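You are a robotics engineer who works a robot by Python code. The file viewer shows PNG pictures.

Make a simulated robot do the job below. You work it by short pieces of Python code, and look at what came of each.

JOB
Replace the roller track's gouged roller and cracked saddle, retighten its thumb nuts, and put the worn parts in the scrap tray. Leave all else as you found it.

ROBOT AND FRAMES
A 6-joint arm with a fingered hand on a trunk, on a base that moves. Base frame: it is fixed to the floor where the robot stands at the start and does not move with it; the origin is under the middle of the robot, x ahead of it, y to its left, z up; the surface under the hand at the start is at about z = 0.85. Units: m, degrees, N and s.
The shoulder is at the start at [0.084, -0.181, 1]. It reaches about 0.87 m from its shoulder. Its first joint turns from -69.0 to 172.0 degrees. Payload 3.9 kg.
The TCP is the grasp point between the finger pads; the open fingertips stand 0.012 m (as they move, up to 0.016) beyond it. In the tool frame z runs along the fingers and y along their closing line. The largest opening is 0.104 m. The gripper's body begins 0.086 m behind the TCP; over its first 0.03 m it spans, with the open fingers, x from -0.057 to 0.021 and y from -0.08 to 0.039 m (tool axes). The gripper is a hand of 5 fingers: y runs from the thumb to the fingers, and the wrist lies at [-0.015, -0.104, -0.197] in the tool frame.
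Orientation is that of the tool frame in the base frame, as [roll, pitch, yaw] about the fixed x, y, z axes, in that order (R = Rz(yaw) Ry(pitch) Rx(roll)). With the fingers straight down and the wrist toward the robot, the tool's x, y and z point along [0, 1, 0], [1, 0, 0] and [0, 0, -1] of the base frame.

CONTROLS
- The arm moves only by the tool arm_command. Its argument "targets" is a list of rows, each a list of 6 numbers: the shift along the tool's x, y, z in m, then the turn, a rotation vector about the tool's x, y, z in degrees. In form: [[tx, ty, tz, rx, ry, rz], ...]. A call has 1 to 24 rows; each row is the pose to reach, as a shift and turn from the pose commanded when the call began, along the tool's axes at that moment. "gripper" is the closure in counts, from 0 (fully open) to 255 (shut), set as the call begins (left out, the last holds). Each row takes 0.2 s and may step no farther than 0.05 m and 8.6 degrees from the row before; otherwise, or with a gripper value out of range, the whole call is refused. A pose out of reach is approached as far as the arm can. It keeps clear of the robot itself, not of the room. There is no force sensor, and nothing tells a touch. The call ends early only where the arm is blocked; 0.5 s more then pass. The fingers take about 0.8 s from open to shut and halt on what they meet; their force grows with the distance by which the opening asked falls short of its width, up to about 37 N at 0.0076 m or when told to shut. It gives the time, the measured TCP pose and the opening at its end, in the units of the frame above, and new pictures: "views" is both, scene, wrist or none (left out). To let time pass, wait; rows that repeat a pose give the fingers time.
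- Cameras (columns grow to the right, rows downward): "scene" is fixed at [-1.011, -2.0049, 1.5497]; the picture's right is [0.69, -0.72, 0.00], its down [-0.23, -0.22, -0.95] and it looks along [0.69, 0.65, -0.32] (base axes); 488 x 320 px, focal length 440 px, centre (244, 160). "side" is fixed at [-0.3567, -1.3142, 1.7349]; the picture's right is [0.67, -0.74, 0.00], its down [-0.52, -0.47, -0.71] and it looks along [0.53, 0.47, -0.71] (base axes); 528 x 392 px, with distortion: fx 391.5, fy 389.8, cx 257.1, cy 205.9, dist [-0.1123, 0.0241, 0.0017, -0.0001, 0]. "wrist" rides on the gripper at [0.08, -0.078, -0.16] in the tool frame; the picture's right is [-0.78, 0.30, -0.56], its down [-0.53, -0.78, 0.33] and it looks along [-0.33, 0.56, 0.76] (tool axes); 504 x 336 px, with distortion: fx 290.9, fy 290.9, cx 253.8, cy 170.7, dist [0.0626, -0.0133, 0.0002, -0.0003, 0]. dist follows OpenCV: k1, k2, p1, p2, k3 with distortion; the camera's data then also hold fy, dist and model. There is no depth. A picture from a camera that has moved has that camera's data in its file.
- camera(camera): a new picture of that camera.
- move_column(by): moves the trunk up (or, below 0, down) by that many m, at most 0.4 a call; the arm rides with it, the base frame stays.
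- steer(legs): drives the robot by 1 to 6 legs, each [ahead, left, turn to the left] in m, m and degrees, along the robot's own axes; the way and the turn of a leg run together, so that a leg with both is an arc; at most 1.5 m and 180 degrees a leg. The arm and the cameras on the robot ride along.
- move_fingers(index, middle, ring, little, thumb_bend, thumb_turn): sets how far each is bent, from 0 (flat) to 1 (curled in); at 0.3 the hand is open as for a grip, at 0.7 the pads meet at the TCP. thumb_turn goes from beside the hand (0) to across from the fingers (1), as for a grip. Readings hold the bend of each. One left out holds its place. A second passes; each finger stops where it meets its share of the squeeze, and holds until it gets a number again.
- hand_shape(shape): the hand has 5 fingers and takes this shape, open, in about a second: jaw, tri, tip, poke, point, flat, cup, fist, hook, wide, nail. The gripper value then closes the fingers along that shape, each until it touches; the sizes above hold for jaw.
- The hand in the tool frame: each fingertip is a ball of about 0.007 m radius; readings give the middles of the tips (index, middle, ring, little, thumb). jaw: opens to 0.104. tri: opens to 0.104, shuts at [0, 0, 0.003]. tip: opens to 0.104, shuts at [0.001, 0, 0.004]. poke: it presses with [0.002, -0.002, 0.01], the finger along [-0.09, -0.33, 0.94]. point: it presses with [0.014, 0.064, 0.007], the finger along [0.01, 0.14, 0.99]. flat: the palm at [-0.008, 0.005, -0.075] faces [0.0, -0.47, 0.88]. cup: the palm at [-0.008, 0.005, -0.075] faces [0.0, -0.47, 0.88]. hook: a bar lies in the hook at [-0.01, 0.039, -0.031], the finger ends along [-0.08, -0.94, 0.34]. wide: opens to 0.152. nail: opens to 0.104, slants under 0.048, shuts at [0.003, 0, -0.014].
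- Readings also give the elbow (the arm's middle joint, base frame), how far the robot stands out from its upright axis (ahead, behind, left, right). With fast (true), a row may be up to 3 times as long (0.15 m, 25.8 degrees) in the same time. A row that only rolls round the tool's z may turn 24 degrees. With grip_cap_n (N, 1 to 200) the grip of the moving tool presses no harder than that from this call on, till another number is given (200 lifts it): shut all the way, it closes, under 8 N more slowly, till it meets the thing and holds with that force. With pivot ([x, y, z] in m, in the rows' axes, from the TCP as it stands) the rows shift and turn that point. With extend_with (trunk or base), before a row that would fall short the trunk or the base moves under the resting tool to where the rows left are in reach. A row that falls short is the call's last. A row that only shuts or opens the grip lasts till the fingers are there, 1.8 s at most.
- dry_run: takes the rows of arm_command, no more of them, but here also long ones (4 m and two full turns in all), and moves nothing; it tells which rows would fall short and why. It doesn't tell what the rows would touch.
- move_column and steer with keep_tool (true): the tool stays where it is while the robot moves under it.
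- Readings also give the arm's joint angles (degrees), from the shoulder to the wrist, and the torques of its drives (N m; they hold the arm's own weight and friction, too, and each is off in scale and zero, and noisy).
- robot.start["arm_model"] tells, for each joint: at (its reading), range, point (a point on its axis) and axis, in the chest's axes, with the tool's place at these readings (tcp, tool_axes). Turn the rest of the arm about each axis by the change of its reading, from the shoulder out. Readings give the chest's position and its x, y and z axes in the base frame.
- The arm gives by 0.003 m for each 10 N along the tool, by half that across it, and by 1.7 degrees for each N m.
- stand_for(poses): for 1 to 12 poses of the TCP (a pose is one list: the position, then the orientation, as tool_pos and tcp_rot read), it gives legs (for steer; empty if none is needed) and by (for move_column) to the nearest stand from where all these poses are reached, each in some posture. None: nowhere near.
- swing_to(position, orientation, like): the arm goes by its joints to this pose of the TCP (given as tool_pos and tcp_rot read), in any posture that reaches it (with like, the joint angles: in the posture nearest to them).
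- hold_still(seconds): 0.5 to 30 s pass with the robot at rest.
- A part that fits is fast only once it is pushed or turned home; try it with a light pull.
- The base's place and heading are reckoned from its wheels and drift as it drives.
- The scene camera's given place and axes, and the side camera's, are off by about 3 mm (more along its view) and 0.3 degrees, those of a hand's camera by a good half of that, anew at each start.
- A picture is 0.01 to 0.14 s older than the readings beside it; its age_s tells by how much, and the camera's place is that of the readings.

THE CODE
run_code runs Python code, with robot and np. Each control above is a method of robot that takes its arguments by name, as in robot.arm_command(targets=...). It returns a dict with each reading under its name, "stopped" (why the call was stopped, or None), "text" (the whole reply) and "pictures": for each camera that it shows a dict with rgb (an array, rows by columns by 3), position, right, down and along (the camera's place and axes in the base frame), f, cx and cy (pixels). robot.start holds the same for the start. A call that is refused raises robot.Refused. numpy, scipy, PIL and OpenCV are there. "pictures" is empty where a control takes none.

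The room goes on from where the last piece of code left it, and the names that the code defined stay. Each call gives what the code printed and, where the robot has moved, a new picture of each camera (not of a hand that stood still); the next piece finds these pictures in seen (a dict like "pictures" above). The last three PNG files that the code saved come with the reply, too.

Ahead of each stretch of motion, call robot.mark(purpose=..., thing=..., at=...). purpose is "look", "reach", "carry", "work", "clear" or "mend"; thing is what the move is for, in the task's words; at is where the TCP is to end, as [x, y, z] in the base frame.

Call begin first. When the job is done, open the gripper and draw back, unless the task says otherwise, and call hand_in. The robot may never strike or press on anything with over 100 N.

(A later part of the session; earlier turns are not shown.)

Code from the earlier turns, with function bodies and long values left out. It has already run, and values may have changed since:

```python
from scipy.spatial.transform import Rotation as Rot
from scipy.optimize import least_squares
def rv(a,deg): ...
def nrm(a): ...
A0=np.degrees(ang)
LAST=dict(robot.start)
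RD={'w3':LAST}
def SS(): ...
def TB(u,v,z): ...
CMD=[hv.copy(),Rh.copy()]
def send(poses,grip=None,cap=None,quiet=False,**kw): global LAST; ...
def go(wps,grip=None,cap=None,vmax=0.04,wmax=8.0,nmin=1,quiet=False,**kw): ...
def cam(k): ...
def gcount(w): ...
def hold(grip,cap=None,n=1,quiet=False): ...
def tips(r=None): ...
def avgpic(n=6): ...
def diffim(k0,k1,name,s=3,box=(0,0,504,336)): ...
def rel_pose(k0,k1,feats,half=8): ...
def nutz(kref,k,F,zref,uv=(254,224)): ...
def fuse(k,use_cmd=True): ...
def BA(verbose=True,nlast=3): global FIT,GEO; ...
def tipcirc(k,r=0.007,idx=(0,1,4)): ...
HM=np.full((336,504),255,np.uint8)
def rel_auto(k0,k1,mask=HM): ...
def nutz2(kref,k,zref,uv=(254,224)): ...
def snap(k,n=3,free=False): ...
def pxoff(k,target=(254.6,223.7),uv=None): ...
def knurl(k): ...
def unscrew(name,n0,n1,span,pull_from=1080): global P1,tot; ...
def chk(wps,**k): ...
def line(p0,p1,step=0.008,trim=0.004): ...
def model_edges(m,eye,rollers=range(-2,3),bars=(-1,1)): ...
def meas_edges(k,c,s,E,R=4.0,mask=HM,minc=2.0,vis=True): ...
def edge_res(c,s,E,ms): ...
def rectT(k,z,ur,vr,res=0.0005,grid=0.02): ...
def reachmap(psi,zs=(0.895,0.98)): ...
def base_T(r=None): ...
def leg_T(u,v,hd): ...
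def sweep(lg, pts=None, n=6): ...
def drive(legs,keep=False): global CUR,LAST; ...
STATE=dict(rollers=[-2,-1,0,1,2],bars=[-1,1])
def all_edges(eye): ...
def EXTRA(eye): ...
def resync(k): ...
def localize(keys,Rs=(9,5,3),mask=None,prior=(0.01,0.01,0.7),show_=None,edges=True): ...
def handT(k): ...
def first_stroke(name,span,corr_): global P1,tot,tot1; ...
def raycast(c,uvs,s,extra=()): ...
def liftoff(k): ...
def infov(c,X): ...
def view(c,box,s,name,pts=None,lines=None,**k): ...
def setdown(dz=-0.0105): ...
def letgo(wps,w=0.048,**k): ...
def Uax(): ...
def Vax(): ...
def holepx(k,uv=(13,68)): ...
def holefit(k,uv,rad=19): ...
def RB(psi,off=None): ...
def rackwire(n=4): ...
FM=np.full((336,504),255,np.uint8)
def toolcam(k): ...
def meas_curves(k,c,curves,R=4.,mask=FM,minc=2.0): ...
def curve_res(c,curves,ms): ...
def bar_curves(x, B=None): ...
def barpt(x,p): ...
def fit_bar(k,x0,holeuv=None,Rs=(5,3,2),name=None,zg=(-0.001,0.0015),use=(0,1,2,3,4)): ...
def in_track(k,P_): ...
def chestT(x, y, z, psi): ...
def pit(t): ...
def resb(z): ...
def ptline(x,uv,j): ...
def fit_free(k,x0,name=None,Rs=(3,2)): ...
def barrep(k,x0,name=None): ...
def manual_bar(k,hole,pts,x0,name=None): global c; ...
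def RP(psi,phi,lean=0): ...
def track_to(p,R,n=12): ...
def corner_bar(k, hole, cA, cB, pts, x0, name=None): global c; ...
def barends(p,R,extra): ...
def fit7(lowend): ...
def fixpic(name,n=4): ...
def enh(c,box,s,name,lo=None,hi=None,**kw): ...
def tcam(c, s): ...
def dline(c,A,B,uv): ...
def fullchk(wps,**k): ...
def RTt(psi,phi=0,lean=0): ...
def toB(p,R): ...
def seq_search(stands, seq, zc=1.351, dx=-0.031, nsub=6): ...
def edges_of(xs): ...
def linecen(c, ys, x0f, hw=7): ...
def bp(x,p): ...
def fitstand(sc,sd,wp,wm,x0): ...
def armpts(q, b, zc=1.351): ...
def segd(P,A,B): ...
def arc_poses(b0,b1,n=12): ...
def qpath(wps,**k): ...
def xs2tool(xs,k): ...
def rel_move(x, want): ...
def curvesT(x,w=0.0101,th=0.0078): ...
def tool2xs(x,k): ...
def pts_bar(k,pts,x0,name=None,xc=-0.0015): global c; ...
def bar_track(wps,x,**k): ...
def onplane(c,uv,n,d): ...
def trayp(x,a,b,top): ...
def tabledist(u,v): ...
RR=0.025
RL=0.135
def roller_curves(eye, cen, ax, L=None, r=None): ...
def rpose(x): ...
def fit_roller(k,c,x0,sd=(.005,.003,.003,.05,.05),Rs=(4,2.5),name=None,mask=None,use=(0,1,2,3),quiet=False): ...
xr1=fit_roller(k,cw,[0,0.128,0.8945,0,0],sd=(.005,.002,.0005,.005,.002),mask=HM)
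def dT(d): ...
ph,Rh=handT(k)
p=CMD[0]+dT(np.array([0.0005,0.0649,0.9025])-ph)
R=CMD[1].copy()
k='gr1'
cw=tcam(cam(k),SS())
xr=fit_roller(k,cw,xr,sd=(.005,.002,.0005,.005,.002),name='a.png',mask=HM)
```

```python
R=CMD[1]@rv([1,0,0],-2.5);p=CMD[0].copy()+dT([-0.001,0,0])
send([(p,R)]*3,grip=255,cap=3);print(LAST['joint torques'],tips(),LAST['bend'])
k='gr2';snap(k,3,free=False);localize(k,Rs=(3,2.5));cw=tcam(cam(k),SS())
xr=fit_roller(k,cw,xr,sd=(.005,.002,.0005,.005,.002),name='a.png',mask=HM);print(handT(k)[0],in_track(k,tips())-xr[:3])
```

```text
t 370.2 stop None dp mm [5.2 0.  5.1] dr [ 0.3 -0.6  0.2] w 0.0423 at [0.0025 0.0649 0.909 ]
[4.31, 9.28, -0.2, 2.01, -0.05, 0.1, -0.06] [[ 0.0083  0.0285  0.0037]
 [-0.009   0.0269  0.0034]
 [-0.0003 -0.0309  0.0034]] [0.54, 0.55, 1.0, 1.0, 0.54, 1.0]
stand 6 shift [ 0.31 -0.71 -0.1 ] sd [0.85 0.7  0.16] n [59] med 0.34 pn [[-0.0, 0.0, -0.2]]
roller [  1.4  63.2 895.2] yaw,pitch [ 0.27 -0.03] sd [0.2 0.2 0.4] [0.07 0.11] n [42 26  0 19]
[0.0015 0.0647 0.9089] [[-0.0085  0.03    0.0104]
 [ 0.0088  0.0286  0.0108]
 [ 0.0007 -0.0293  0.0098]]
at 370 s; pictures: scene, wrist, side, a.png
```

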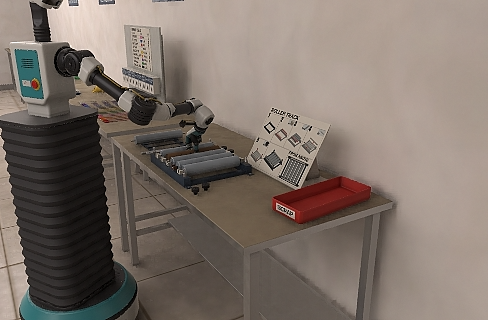

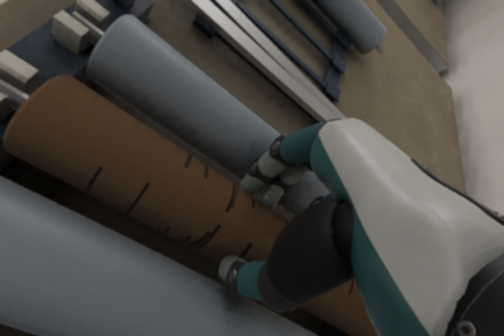

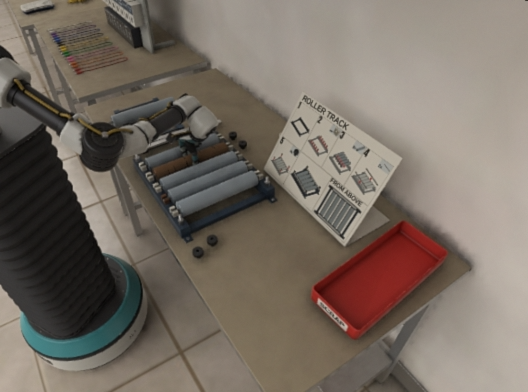

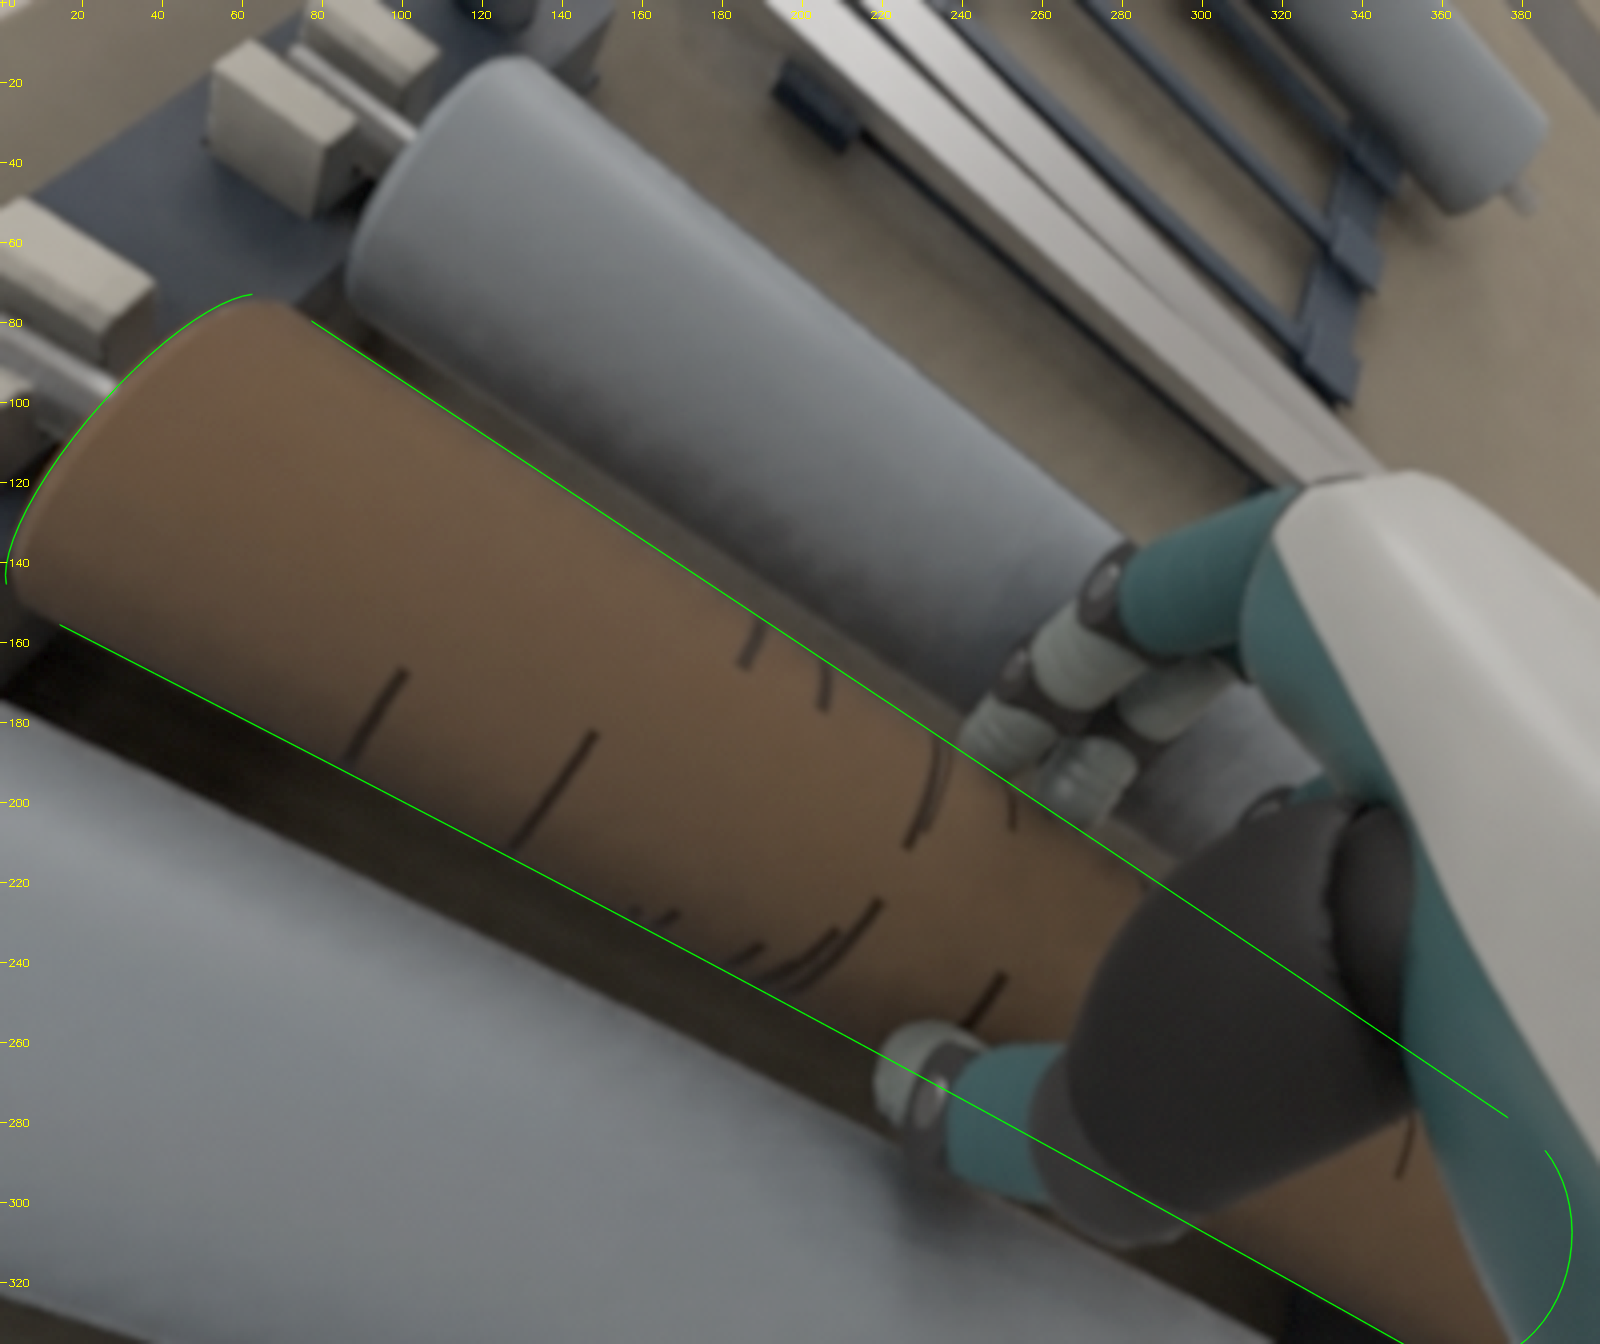

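```python
print('ring PIP',onplane(toolcam('nb_m0'),(317,198),np.array([1.,0,0]),-0.016))
def rel_roller(k,x0,name=None):
    x=fit_roller(k,toolcam(k),x0,sd=(.005,.002,.004,.05,.1),name=name,mask=FM,Rs=(5,3,2));T=tips(RD[k]);cen,ax=rpose(x)
    print('  tips vs axis',np.round([(t-cen)-ax*((t-cen)@ax) for t in T],4)[:,1:].tolist(),'w',RD[k]['grip_width'],'world ends',np.round(in_track(k,[cen+ax*0.152,cen-ax*0.152]),4).tolist());return x
ph,Rh=handT(k);x0=np.r_[(xr[:3]-ph)@Rh,0,0];xg0=rel_roller(k,x0)
robot.mark(purpose='carry',thing='gouged roller',at=TB(0.21,-0.627,0.89).tolist())
hold(255,16,1)
p=CMD[0].copy();R=CMD[1].copy();send([(p+[0,0,0.006],R),(p+[0,0,0.013],R),(p+[0,0,0.021],R),(p+[0,0,0.026],R)]);print(LAST['joint torques'])
k='gr3';snap(k,3);xg1=rel_roller(k,xg0,'a.png')
```

```text
ring PIP [-0.016   0.0182 -0.0405]
roller [ 0.3 -1.6 14.1] yaw,pitch [ 0.25 -0.66] sd [0.2 0.3 1. ] [0.22 0.67] n [26 49 18  0]
  tips vs axis [[0.03, -0.0103], [0.0285, -0.0108], [-0.0293, -0.0107]] w 0.0423 world ends [[-0.1507, 0.0625, 0.8952], [0.1533, 0.0642, 0.8943]]
t 371.0 stop None dp mm [ 5.3 -0.2  5.1] dr [ 0.2 -0.6  0.2] w 0.041 at [0.0021 0.0653 0.909 ]
t 372.3 stop None dp mm [ 1.5  0.3 -0.7] dr [ 0.1 -0.1  0.1] w 0.0232 at [-0.0017  0.0647  0.9292]
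[7.9, 13.83, -0.04, 3.1, -0.02, 0.23, 0.05]
roller [-0.1 -1.8 14.3] yaw,pitch [-0.62 -2.16] sd [0.5 0.7 2.2] [0.45 1.41] n [11 28  4  0]
  tips vs axis [[0.0191, -0.0113], [0.0196, -0.0116], [-0.0109, -0.0132]] w 0.0232 world ends [[-0.1531, 0.0598, 0.9206], [0.1506, 0.0661, 0.91]]
at 373 s; pictures: scene, wrist, side, a.png
```

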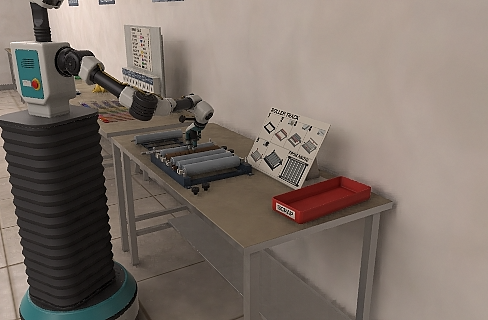

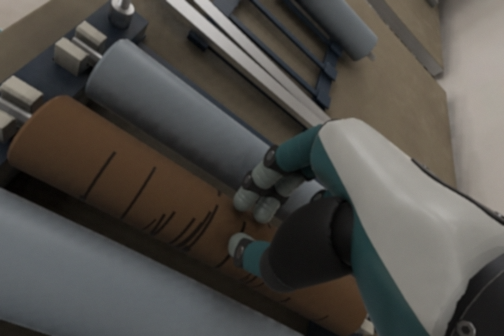

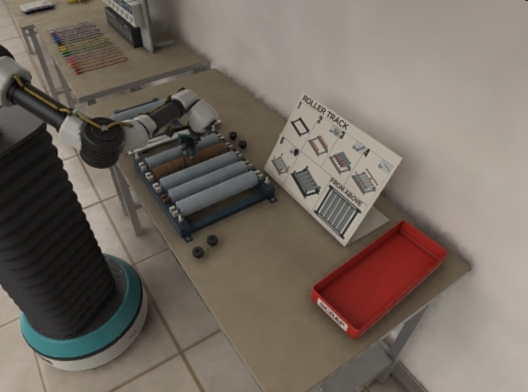

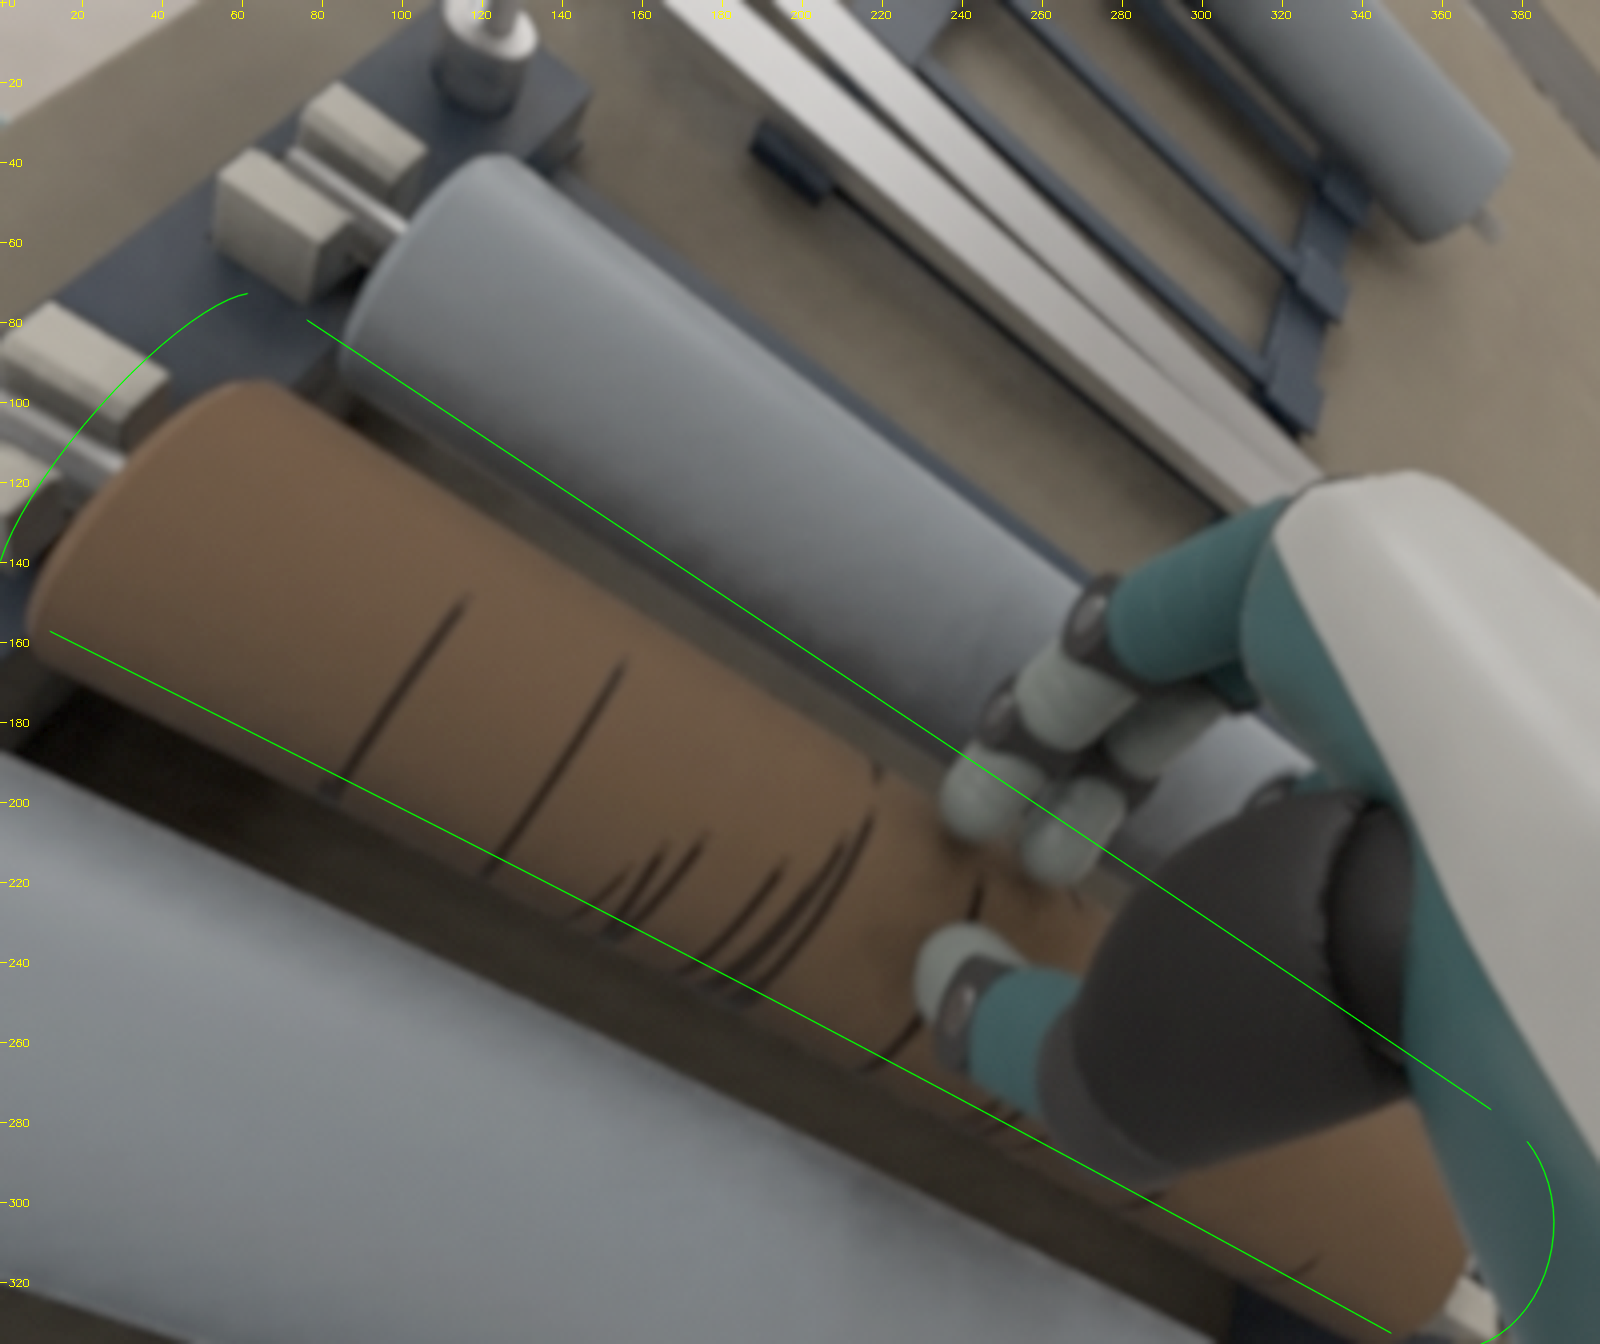

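```python
for kk,nm in [('w3','a.png'),('nb_r0','b.png'),('nb_m3','c.png')]:
    c=toolcam(kk);T=np.array(RD[kk]['fingertips']);print(kk,T.round(4).tolist(),RD[kk].get('bend'))
    view(c,(185,100,335,336) if kk=='w3' else (205,130,325,275),6 if kk=='w3' else 9,nm,pts=T[[0,1,4]],ticks=10)
```

```text
w3 [[0.0076, 0.0576, 0.0041], [-0.0085, 0.0587, 0.0043], [-0.0253, -0.0077, -0.0523], [-0.0366, -0.009, -0.0555], [0.0007, -0.0591, 0.0023]] [0.31, 0.3, 0.93, 0.92, 0.3, 0.97]
nb_r0 [[0.008, 0.0045, 0.0045], [-0.009, 0.0021, 0.0025], [-0.0255, -0.0078, -0.0598], [-0.0362, -0.0082, -0.0646], [-0.0003, -0.0028, 0.0022]] [0.7, 0.71, 0.98, 0.99, 0.7, 1.0]
nb_m3 [[0.0076, 0.0143, 0.0037], [-0.0086, 0.014, 0.0048], [-0.025, -0.0069, -0.0601], [-0.0362, -0.0072, -0.0665], [0.0003, -0.0165, 0.0022]] [0.65, 0.65, 0.98, 0.99, 0.64, 1.0]
at 373 s; pictures: a.png, b.png, c.png
```

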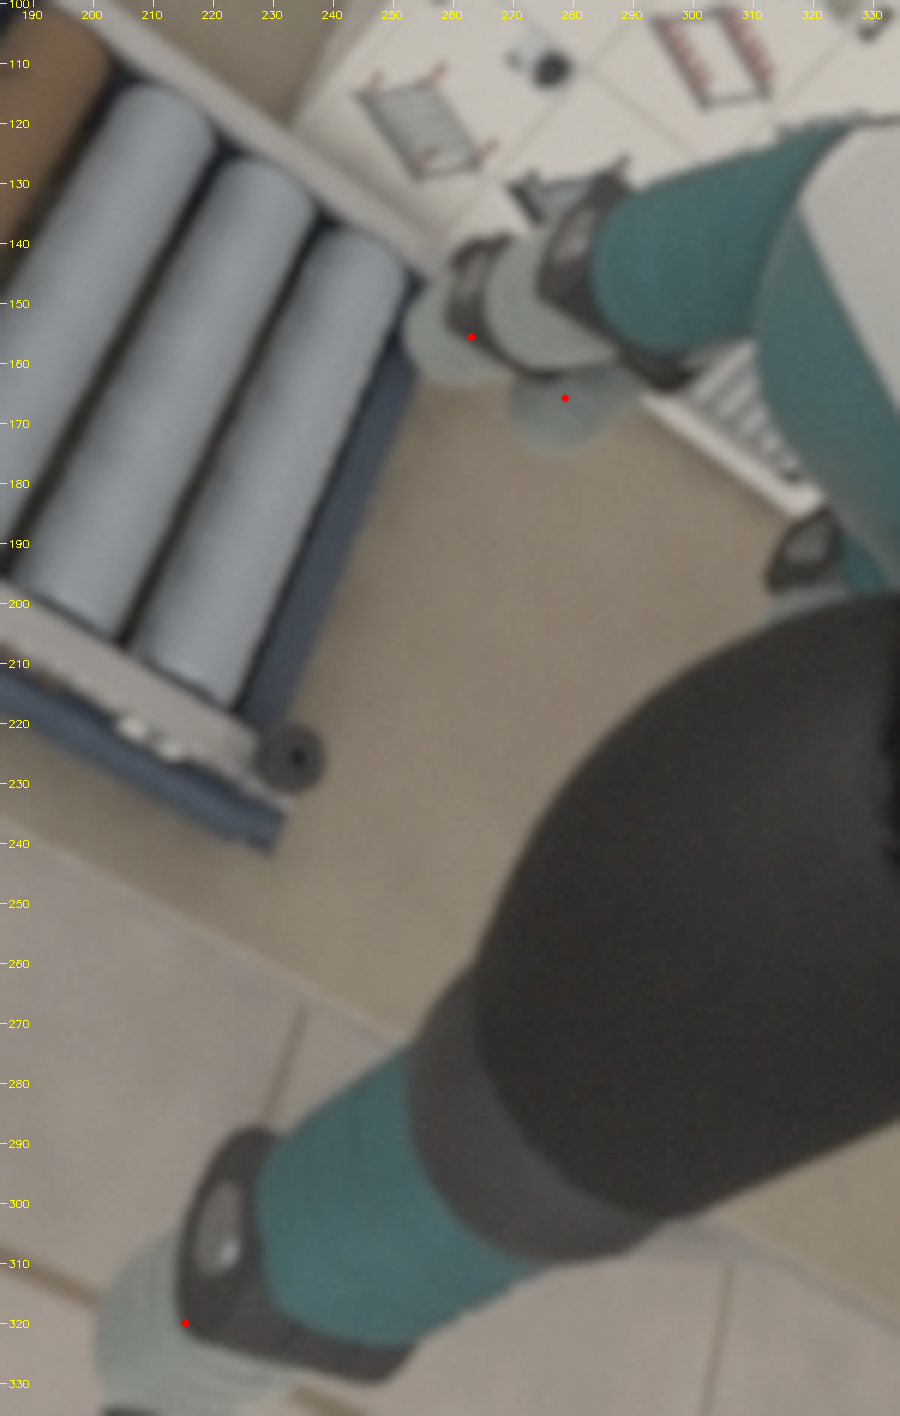

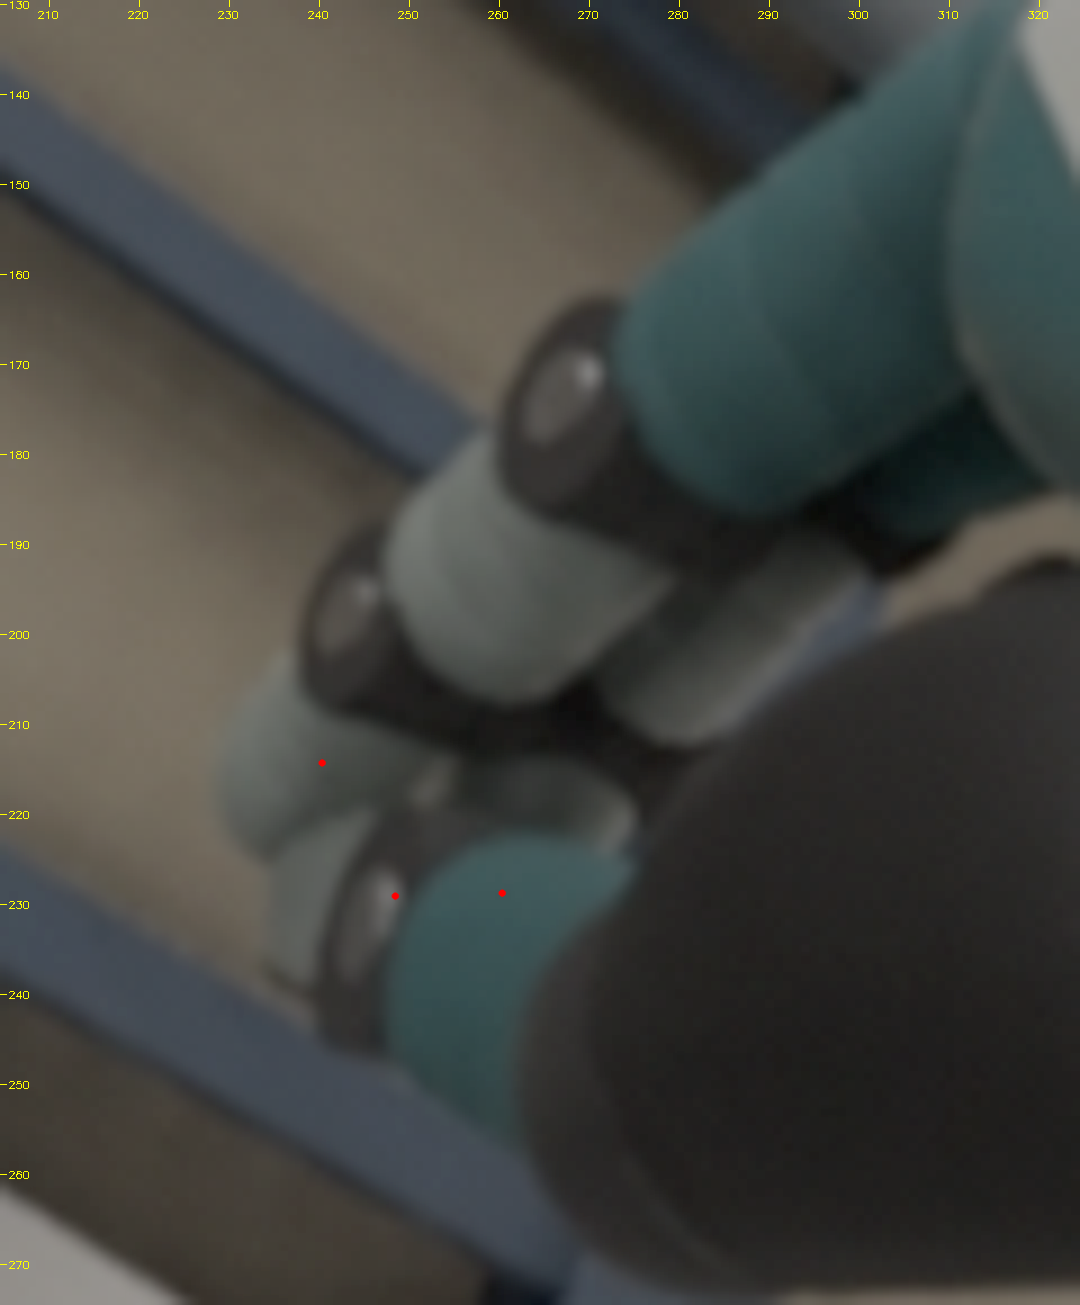

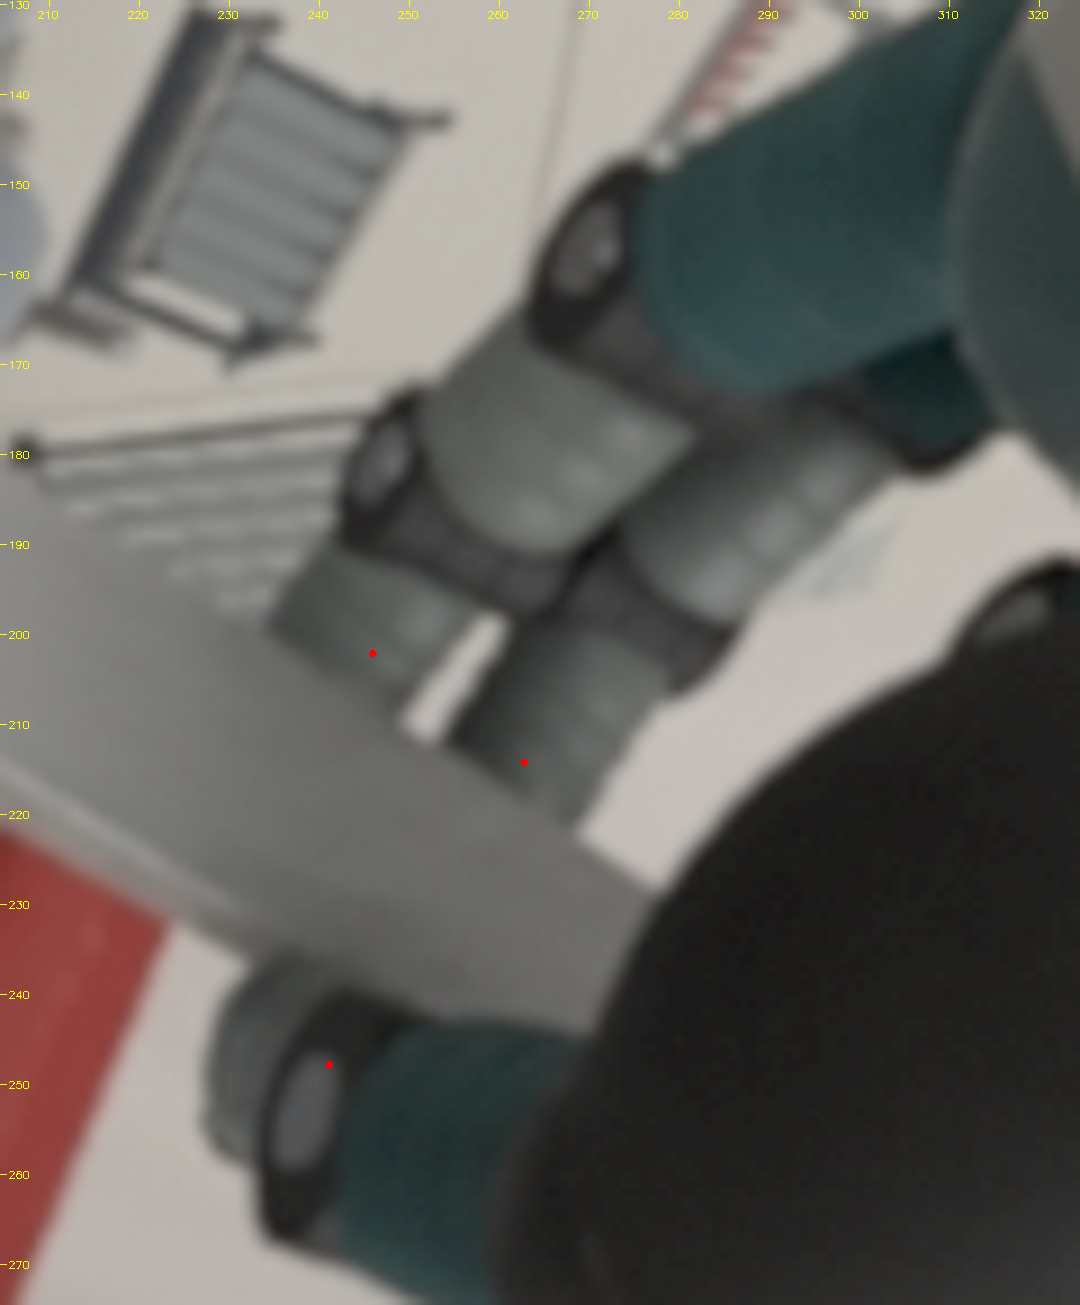

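```python
c=toolcam('w3');ex=np.array([1.,0,0])
data={'0.30':dict(tip=(261,155),DIP=(263.3,146.3),PIP=(280,139),IP=(220.7,304),tt=(214,319)),
      '0.51':dict(tip=(250.5,182),DIP=(256.5,162.5),PIP=(278,142),IP=(231.5,281.5),tt=(229.5,275.5)),
      '0.65':dict(tip=None,DIP=(247,181),PIP=(269.7,157),IP=(238.5,253),tt=None),
      '0.70':dict(tip=(238,215.5),DIP=(243.3,197.7),PIP=(267,173.7),IP=(245.7,232.3),tt=None)}
for xd in (0.015,0.0165):
  print('disc x',xd)
  for b_,d in data.items():
    o={n:(onplane(c,d[n],ex,x)[1:]*1e3).round(1).tolist() for n,x in [('tip',0.008),('DIP',xd),('PIP',xd+0.0008),('tt',0.0),('IP',xd-0.006)] if d[n]}
    print(b_,o)
```

```text
disc x 0.015
0.30 {'tip': [59.4, 7.1], 'DIP': [55.8, -6.9], 'PIP': [49.3, -30.1], 'tt': [-58.5, 5.6], 'IP': [-53.7, -14.1]}
0.51 {'tip': [32.9, 7.6], 'DIP': [40.6, -5.9], 'PIP': [47.3, -28.8], 'tt': [-34.0, 5.2], 'IP': [-42.4, -17.3]}
0.65 {'DIP': [25.6, -2.0], 'PIP': [36.1, -24.6], 'IP': [-26.2, -14.2]}
0.70 {'tip': [4.2, 7.2], 'DIP': [10.3, -6.3], 'PIP': [20.4, -28.8], 'IP': [-13.2, -14.2]}
disc x 0.0165
0.30 {'tip': [59.4, 7.1], 'DIP': [52.8, -10.3], 'PIP': [46.4, -33.0], 'tt': [-58.5, 5.6], 'IP': [-54.2, -17.0]}
0.51 {'tip': [32.9, 7.6], 'DIP': [38.0, -9.3], 'PIP': [44.4, -31.7], 'tt': [-34.0, 5.2], 'IP': [-43.2, -20.3]}
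0.65 {'DIP': [23.3, -5.5], 'PIP': [33.5, -27.6], 'IP': [-27.3, -17.1]}
0.70 {'tip': [4.2, 7.2], 'DIP': [8.3, -9.7], 'PIP': [18.2, -31.7], 'IP': [-14.5, -17.1]}
at 373 s; pictures: none, as the robot has not moved
```

```python
robot.mark(purpose='mend',thing='gouged roller',at=TB(0.001,0.044,0.904).tolist())
go([toB([0.0,0.058,0.941],RTt(90,0,4)),toB([0.0,0.044,0.942],RTt(90,0,10))],grip=gcount(0.03),cap=20,vmax=0.02)
def fing(**kw):
    global LAST
    LAST=robot.move_fingers(**kw);print('t',LAST['clock'],LAST['stopped'],'bend',LAST['bend'],'tips',(tips()*1e3).round(1).tolist(),'w',LAST['grip_width'],'dp',np.round((np.array(LAST['tool_pos'])-CMD[0])*1e3,1));return LAST
fing(index=0.34,middle=0.34,thumb_bend=0.66)
k='gr4';snap(k,3);localize(k,Rs=(4,2.5));cw=tcam(cam(k),SS())
xr=fit_roller(k,cw,xr,sd=(.005,.002,.0005,.005,.002),mask=HM);xr1=fit_roller(k,cw,xr1,sd=(.005,.002,.0005,.005,.002),mask=HM);print(handT(k)[0],in_track(k,tips()))
view(toolcam(k),(205,110,335,290),7,'a.png',pts=tips(),ticks=10)
```

```text
t 374.7 stop None dp mm [ 1.5  2.6 -1.1] dr [ 0.  -0.2  0. ] w 0.0309 at [0.0007 0.0469 0.9409]
t 376.0 None bend [0.38, 0.34, 0.95, 0.96, 0.66, 1.0] tips [[6.2, 48.4, 5.4], [-10.8, 53.9, 4.3], [1.0, -13.3, 3.7]] w 0.0461 dp [ 1.4  2.4 -1.1]
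stand 6 shift [-0.77  0.93  0.21] sd [0.86 0.71 0.16] n [88] med 0.28 pn [[0.0, -0.0, -0.6]]
roller [ -0.1  63.8 895.1] yaw,pitch [ 0.1  -0.05] sd [0.3 0.2 0.4] [0.13 0.11] n [29 30  0  5]
roller [ -0.9 130.  893.6] yaw,pitch [0.15 0.08] sd [0.2 0.4 0.5] [0.18 0.11] n [31 35  0 24]
[0.0027 0.046  0.9407] [[-0.0033  0.0928  0.927 ]
 [ 0.0137  0.0983  0.9272]
 [ 0.0016  0.0323  0.9393]]
at 376 s; pictures: scene, wrist, side, a.png
```

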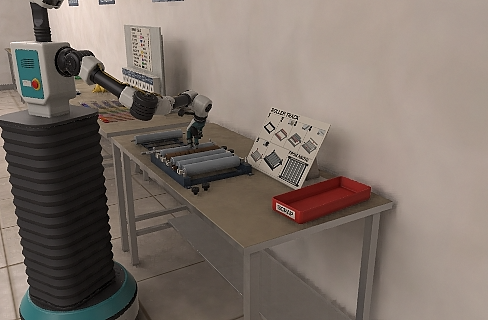

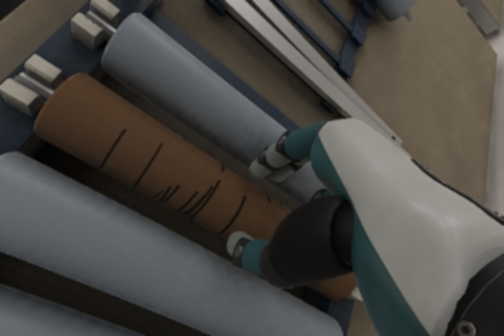

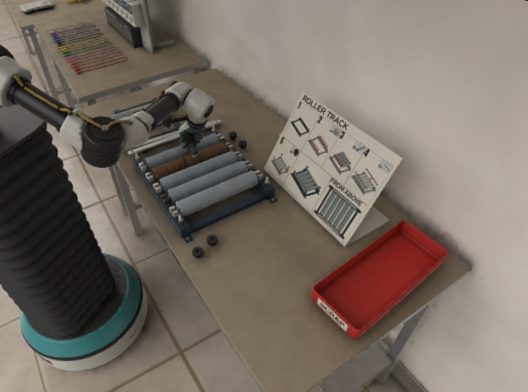

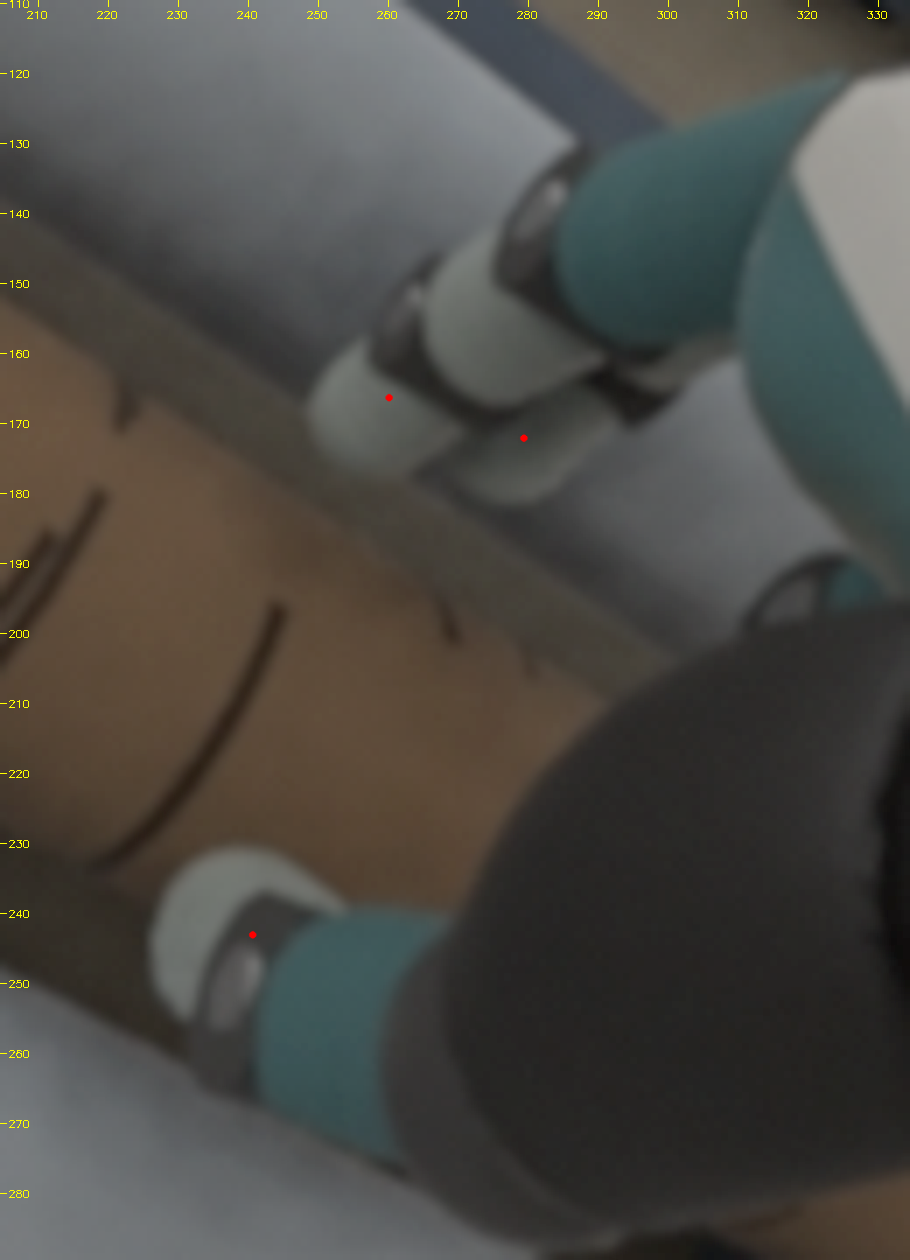

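```python
print(LAST['text'])
fing(index=0.335)
k='gr5';snap(k,3)
view(toolcam(k),(205,110,335,290),7,'a.png',pts=tips(),ticks=10)
```

```text
clock: 376.0
tool_pos: [0.2679, -0.4688, 0.9409]
tcp_rot: [-170.1, 0.2, 163.6]
grip_width: 0.0461
shape: fingers
bend: [0.38, 0.34, 0.95, 0.96, 0.66, 1.0]
fingertips: [[0.0062, 0.0484, 0.0054], [-0.0108, 0.0539, 0.0043], [-0.0247, -0.0069, -0.0552], [-0.0365, -0.0087, -0.0621], [0.001, -0.0133, 0.0037]]
joint angles: [-1.4, 62.8, 0.0, 91.2, 86.0, -75.2, -61.5]
joint torques: [8.14, 13.74, -0.05, 2.91, -0.24, 0.26, 0.04]
elbow: [-0.05, -0.5345, 1.1955]
trunk travel left (down, up): [-0.454, 0.003]
robot x, y, heading: [-0.2064, -0.0828, 13.9]
stands out: [0.436, 0.294, 0.284, 0.605]
chest position: [-0.2314, -0.0974, 1.3515]
chest axes: [[0.9685, 0.2488, -0.0002], [-0.2488, 0.9685, 0.0042], [0.0013, -0.004, 1.0]]
t 377.3 None bend [0.33, 0.34, 0.95, 0.96, 0.67, 1.0] tips [[6.8, 55.8, 3.8], [-10.8, 53.9, 4.3], [1.0, -13.3, 3.7]] w 0.0546 dp [ 1.4  2.4 -1.1]
at 377 s; pictures: scene, wrist, side, a.png
```

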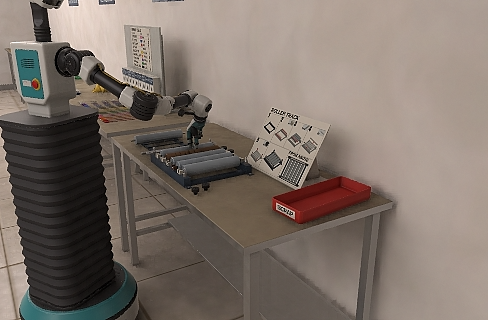

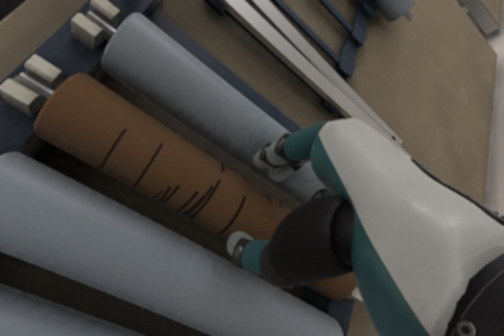

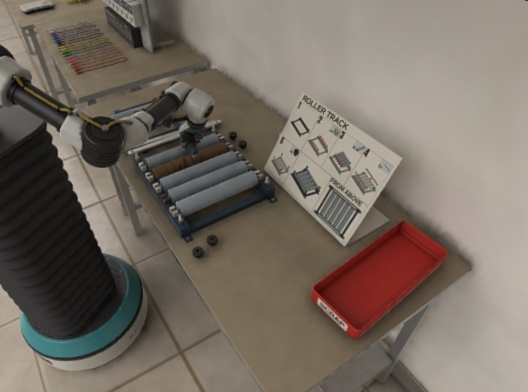

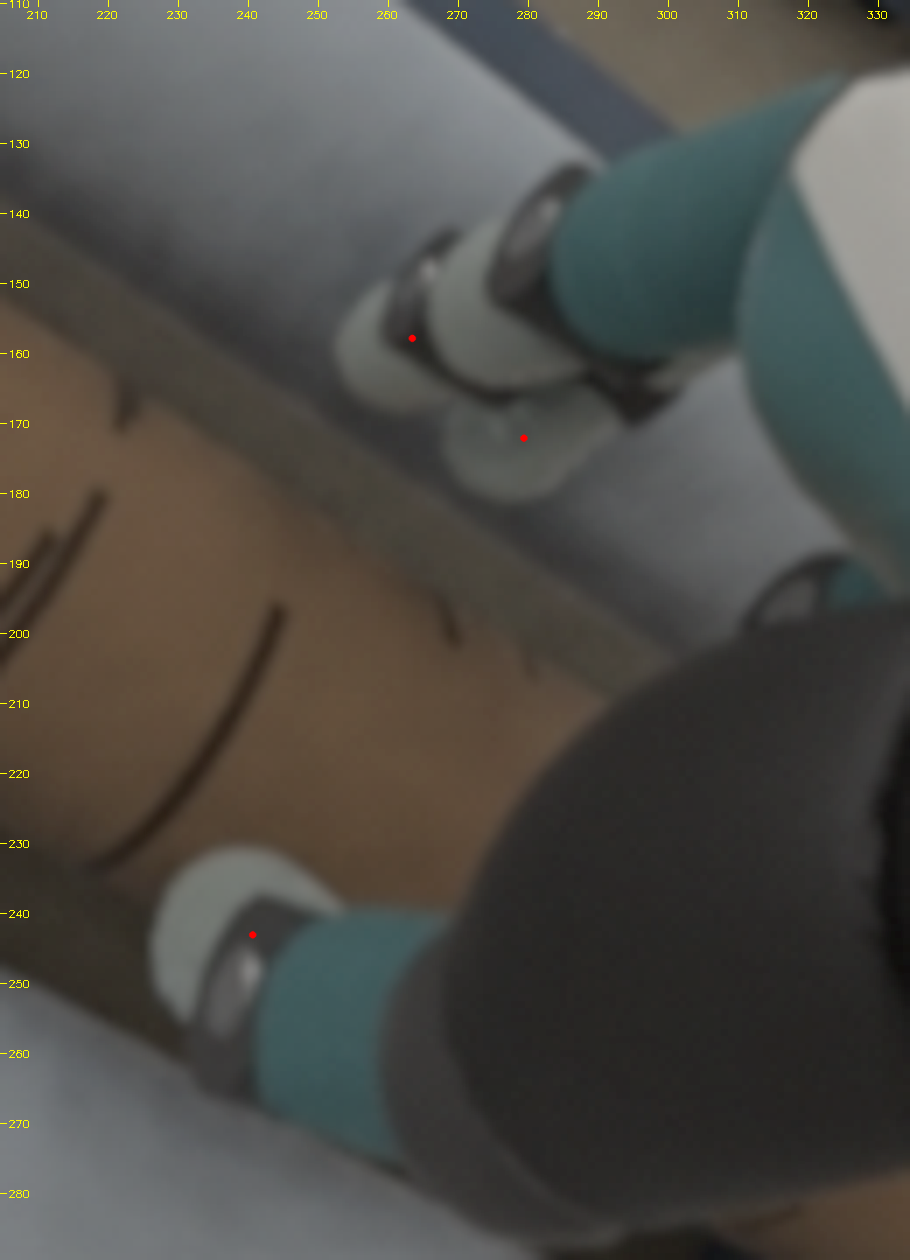

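```python
ph,Rh=handT('gr4');p=CMD[0]+dT(np.array([0.0002,0.0443,0.905])-ph);R=CMD[1]@rv([1,0,0],3)
send([(p+[0,0,0.028],R),(p+[0,0,0.018],R),(p+[0,0,0.009],R),(p+[0,0,0.003],R),(p,R)]);print(LAST['joint torques'],tips())
k='gr6';snap(k,3);localize(k,Rs=(3,2.5));cw=tcam(cam(k),SS())
xr=fit_roller(k,cw,xr,sd=(.005,.002,.0005,.005,.002),name='a.png',mask=HM);print(handT(k)[0],in_track(k,tips())-xr[:3])
```

```text
t 378.8 stop None dp mm [ 1.8 -1.5  6.4] dr [ 2.  -1.3  0.3] w 0.0532 at [0.0008 0.0407 0.9127]
[3.84, 5.26, -0.16, 2.38, 0.44, 1.02, 0.05] [[ 0.0068  0.0558  0.0038]
 [-0.0104  0.0526  0.0031]
 [ 0.0004 -0.0118  0.0031]]
stand 6 shift [-0.   -1.38 -0.01] sd [0.83 0.7  0.18] n [61] med 0.34 pn [[-0.0, 0.0, -0.2]]
roller [ -1.1  62.7 894.9] yaw,pitch [ 0.02 -0.03] sd [0.2 0.3 0.4] [0.15 0.11] n [27 27  0 24]
[-0.0005  0.0418  0.9126] [[-0.0061  0.0332  0.0035]
 [ 0.0111  0.0302  0.005 ]
 [ 0.0003 -0.0331  0.0169]]
at 379 s; pictures: scene, wrist, side, a.png
```

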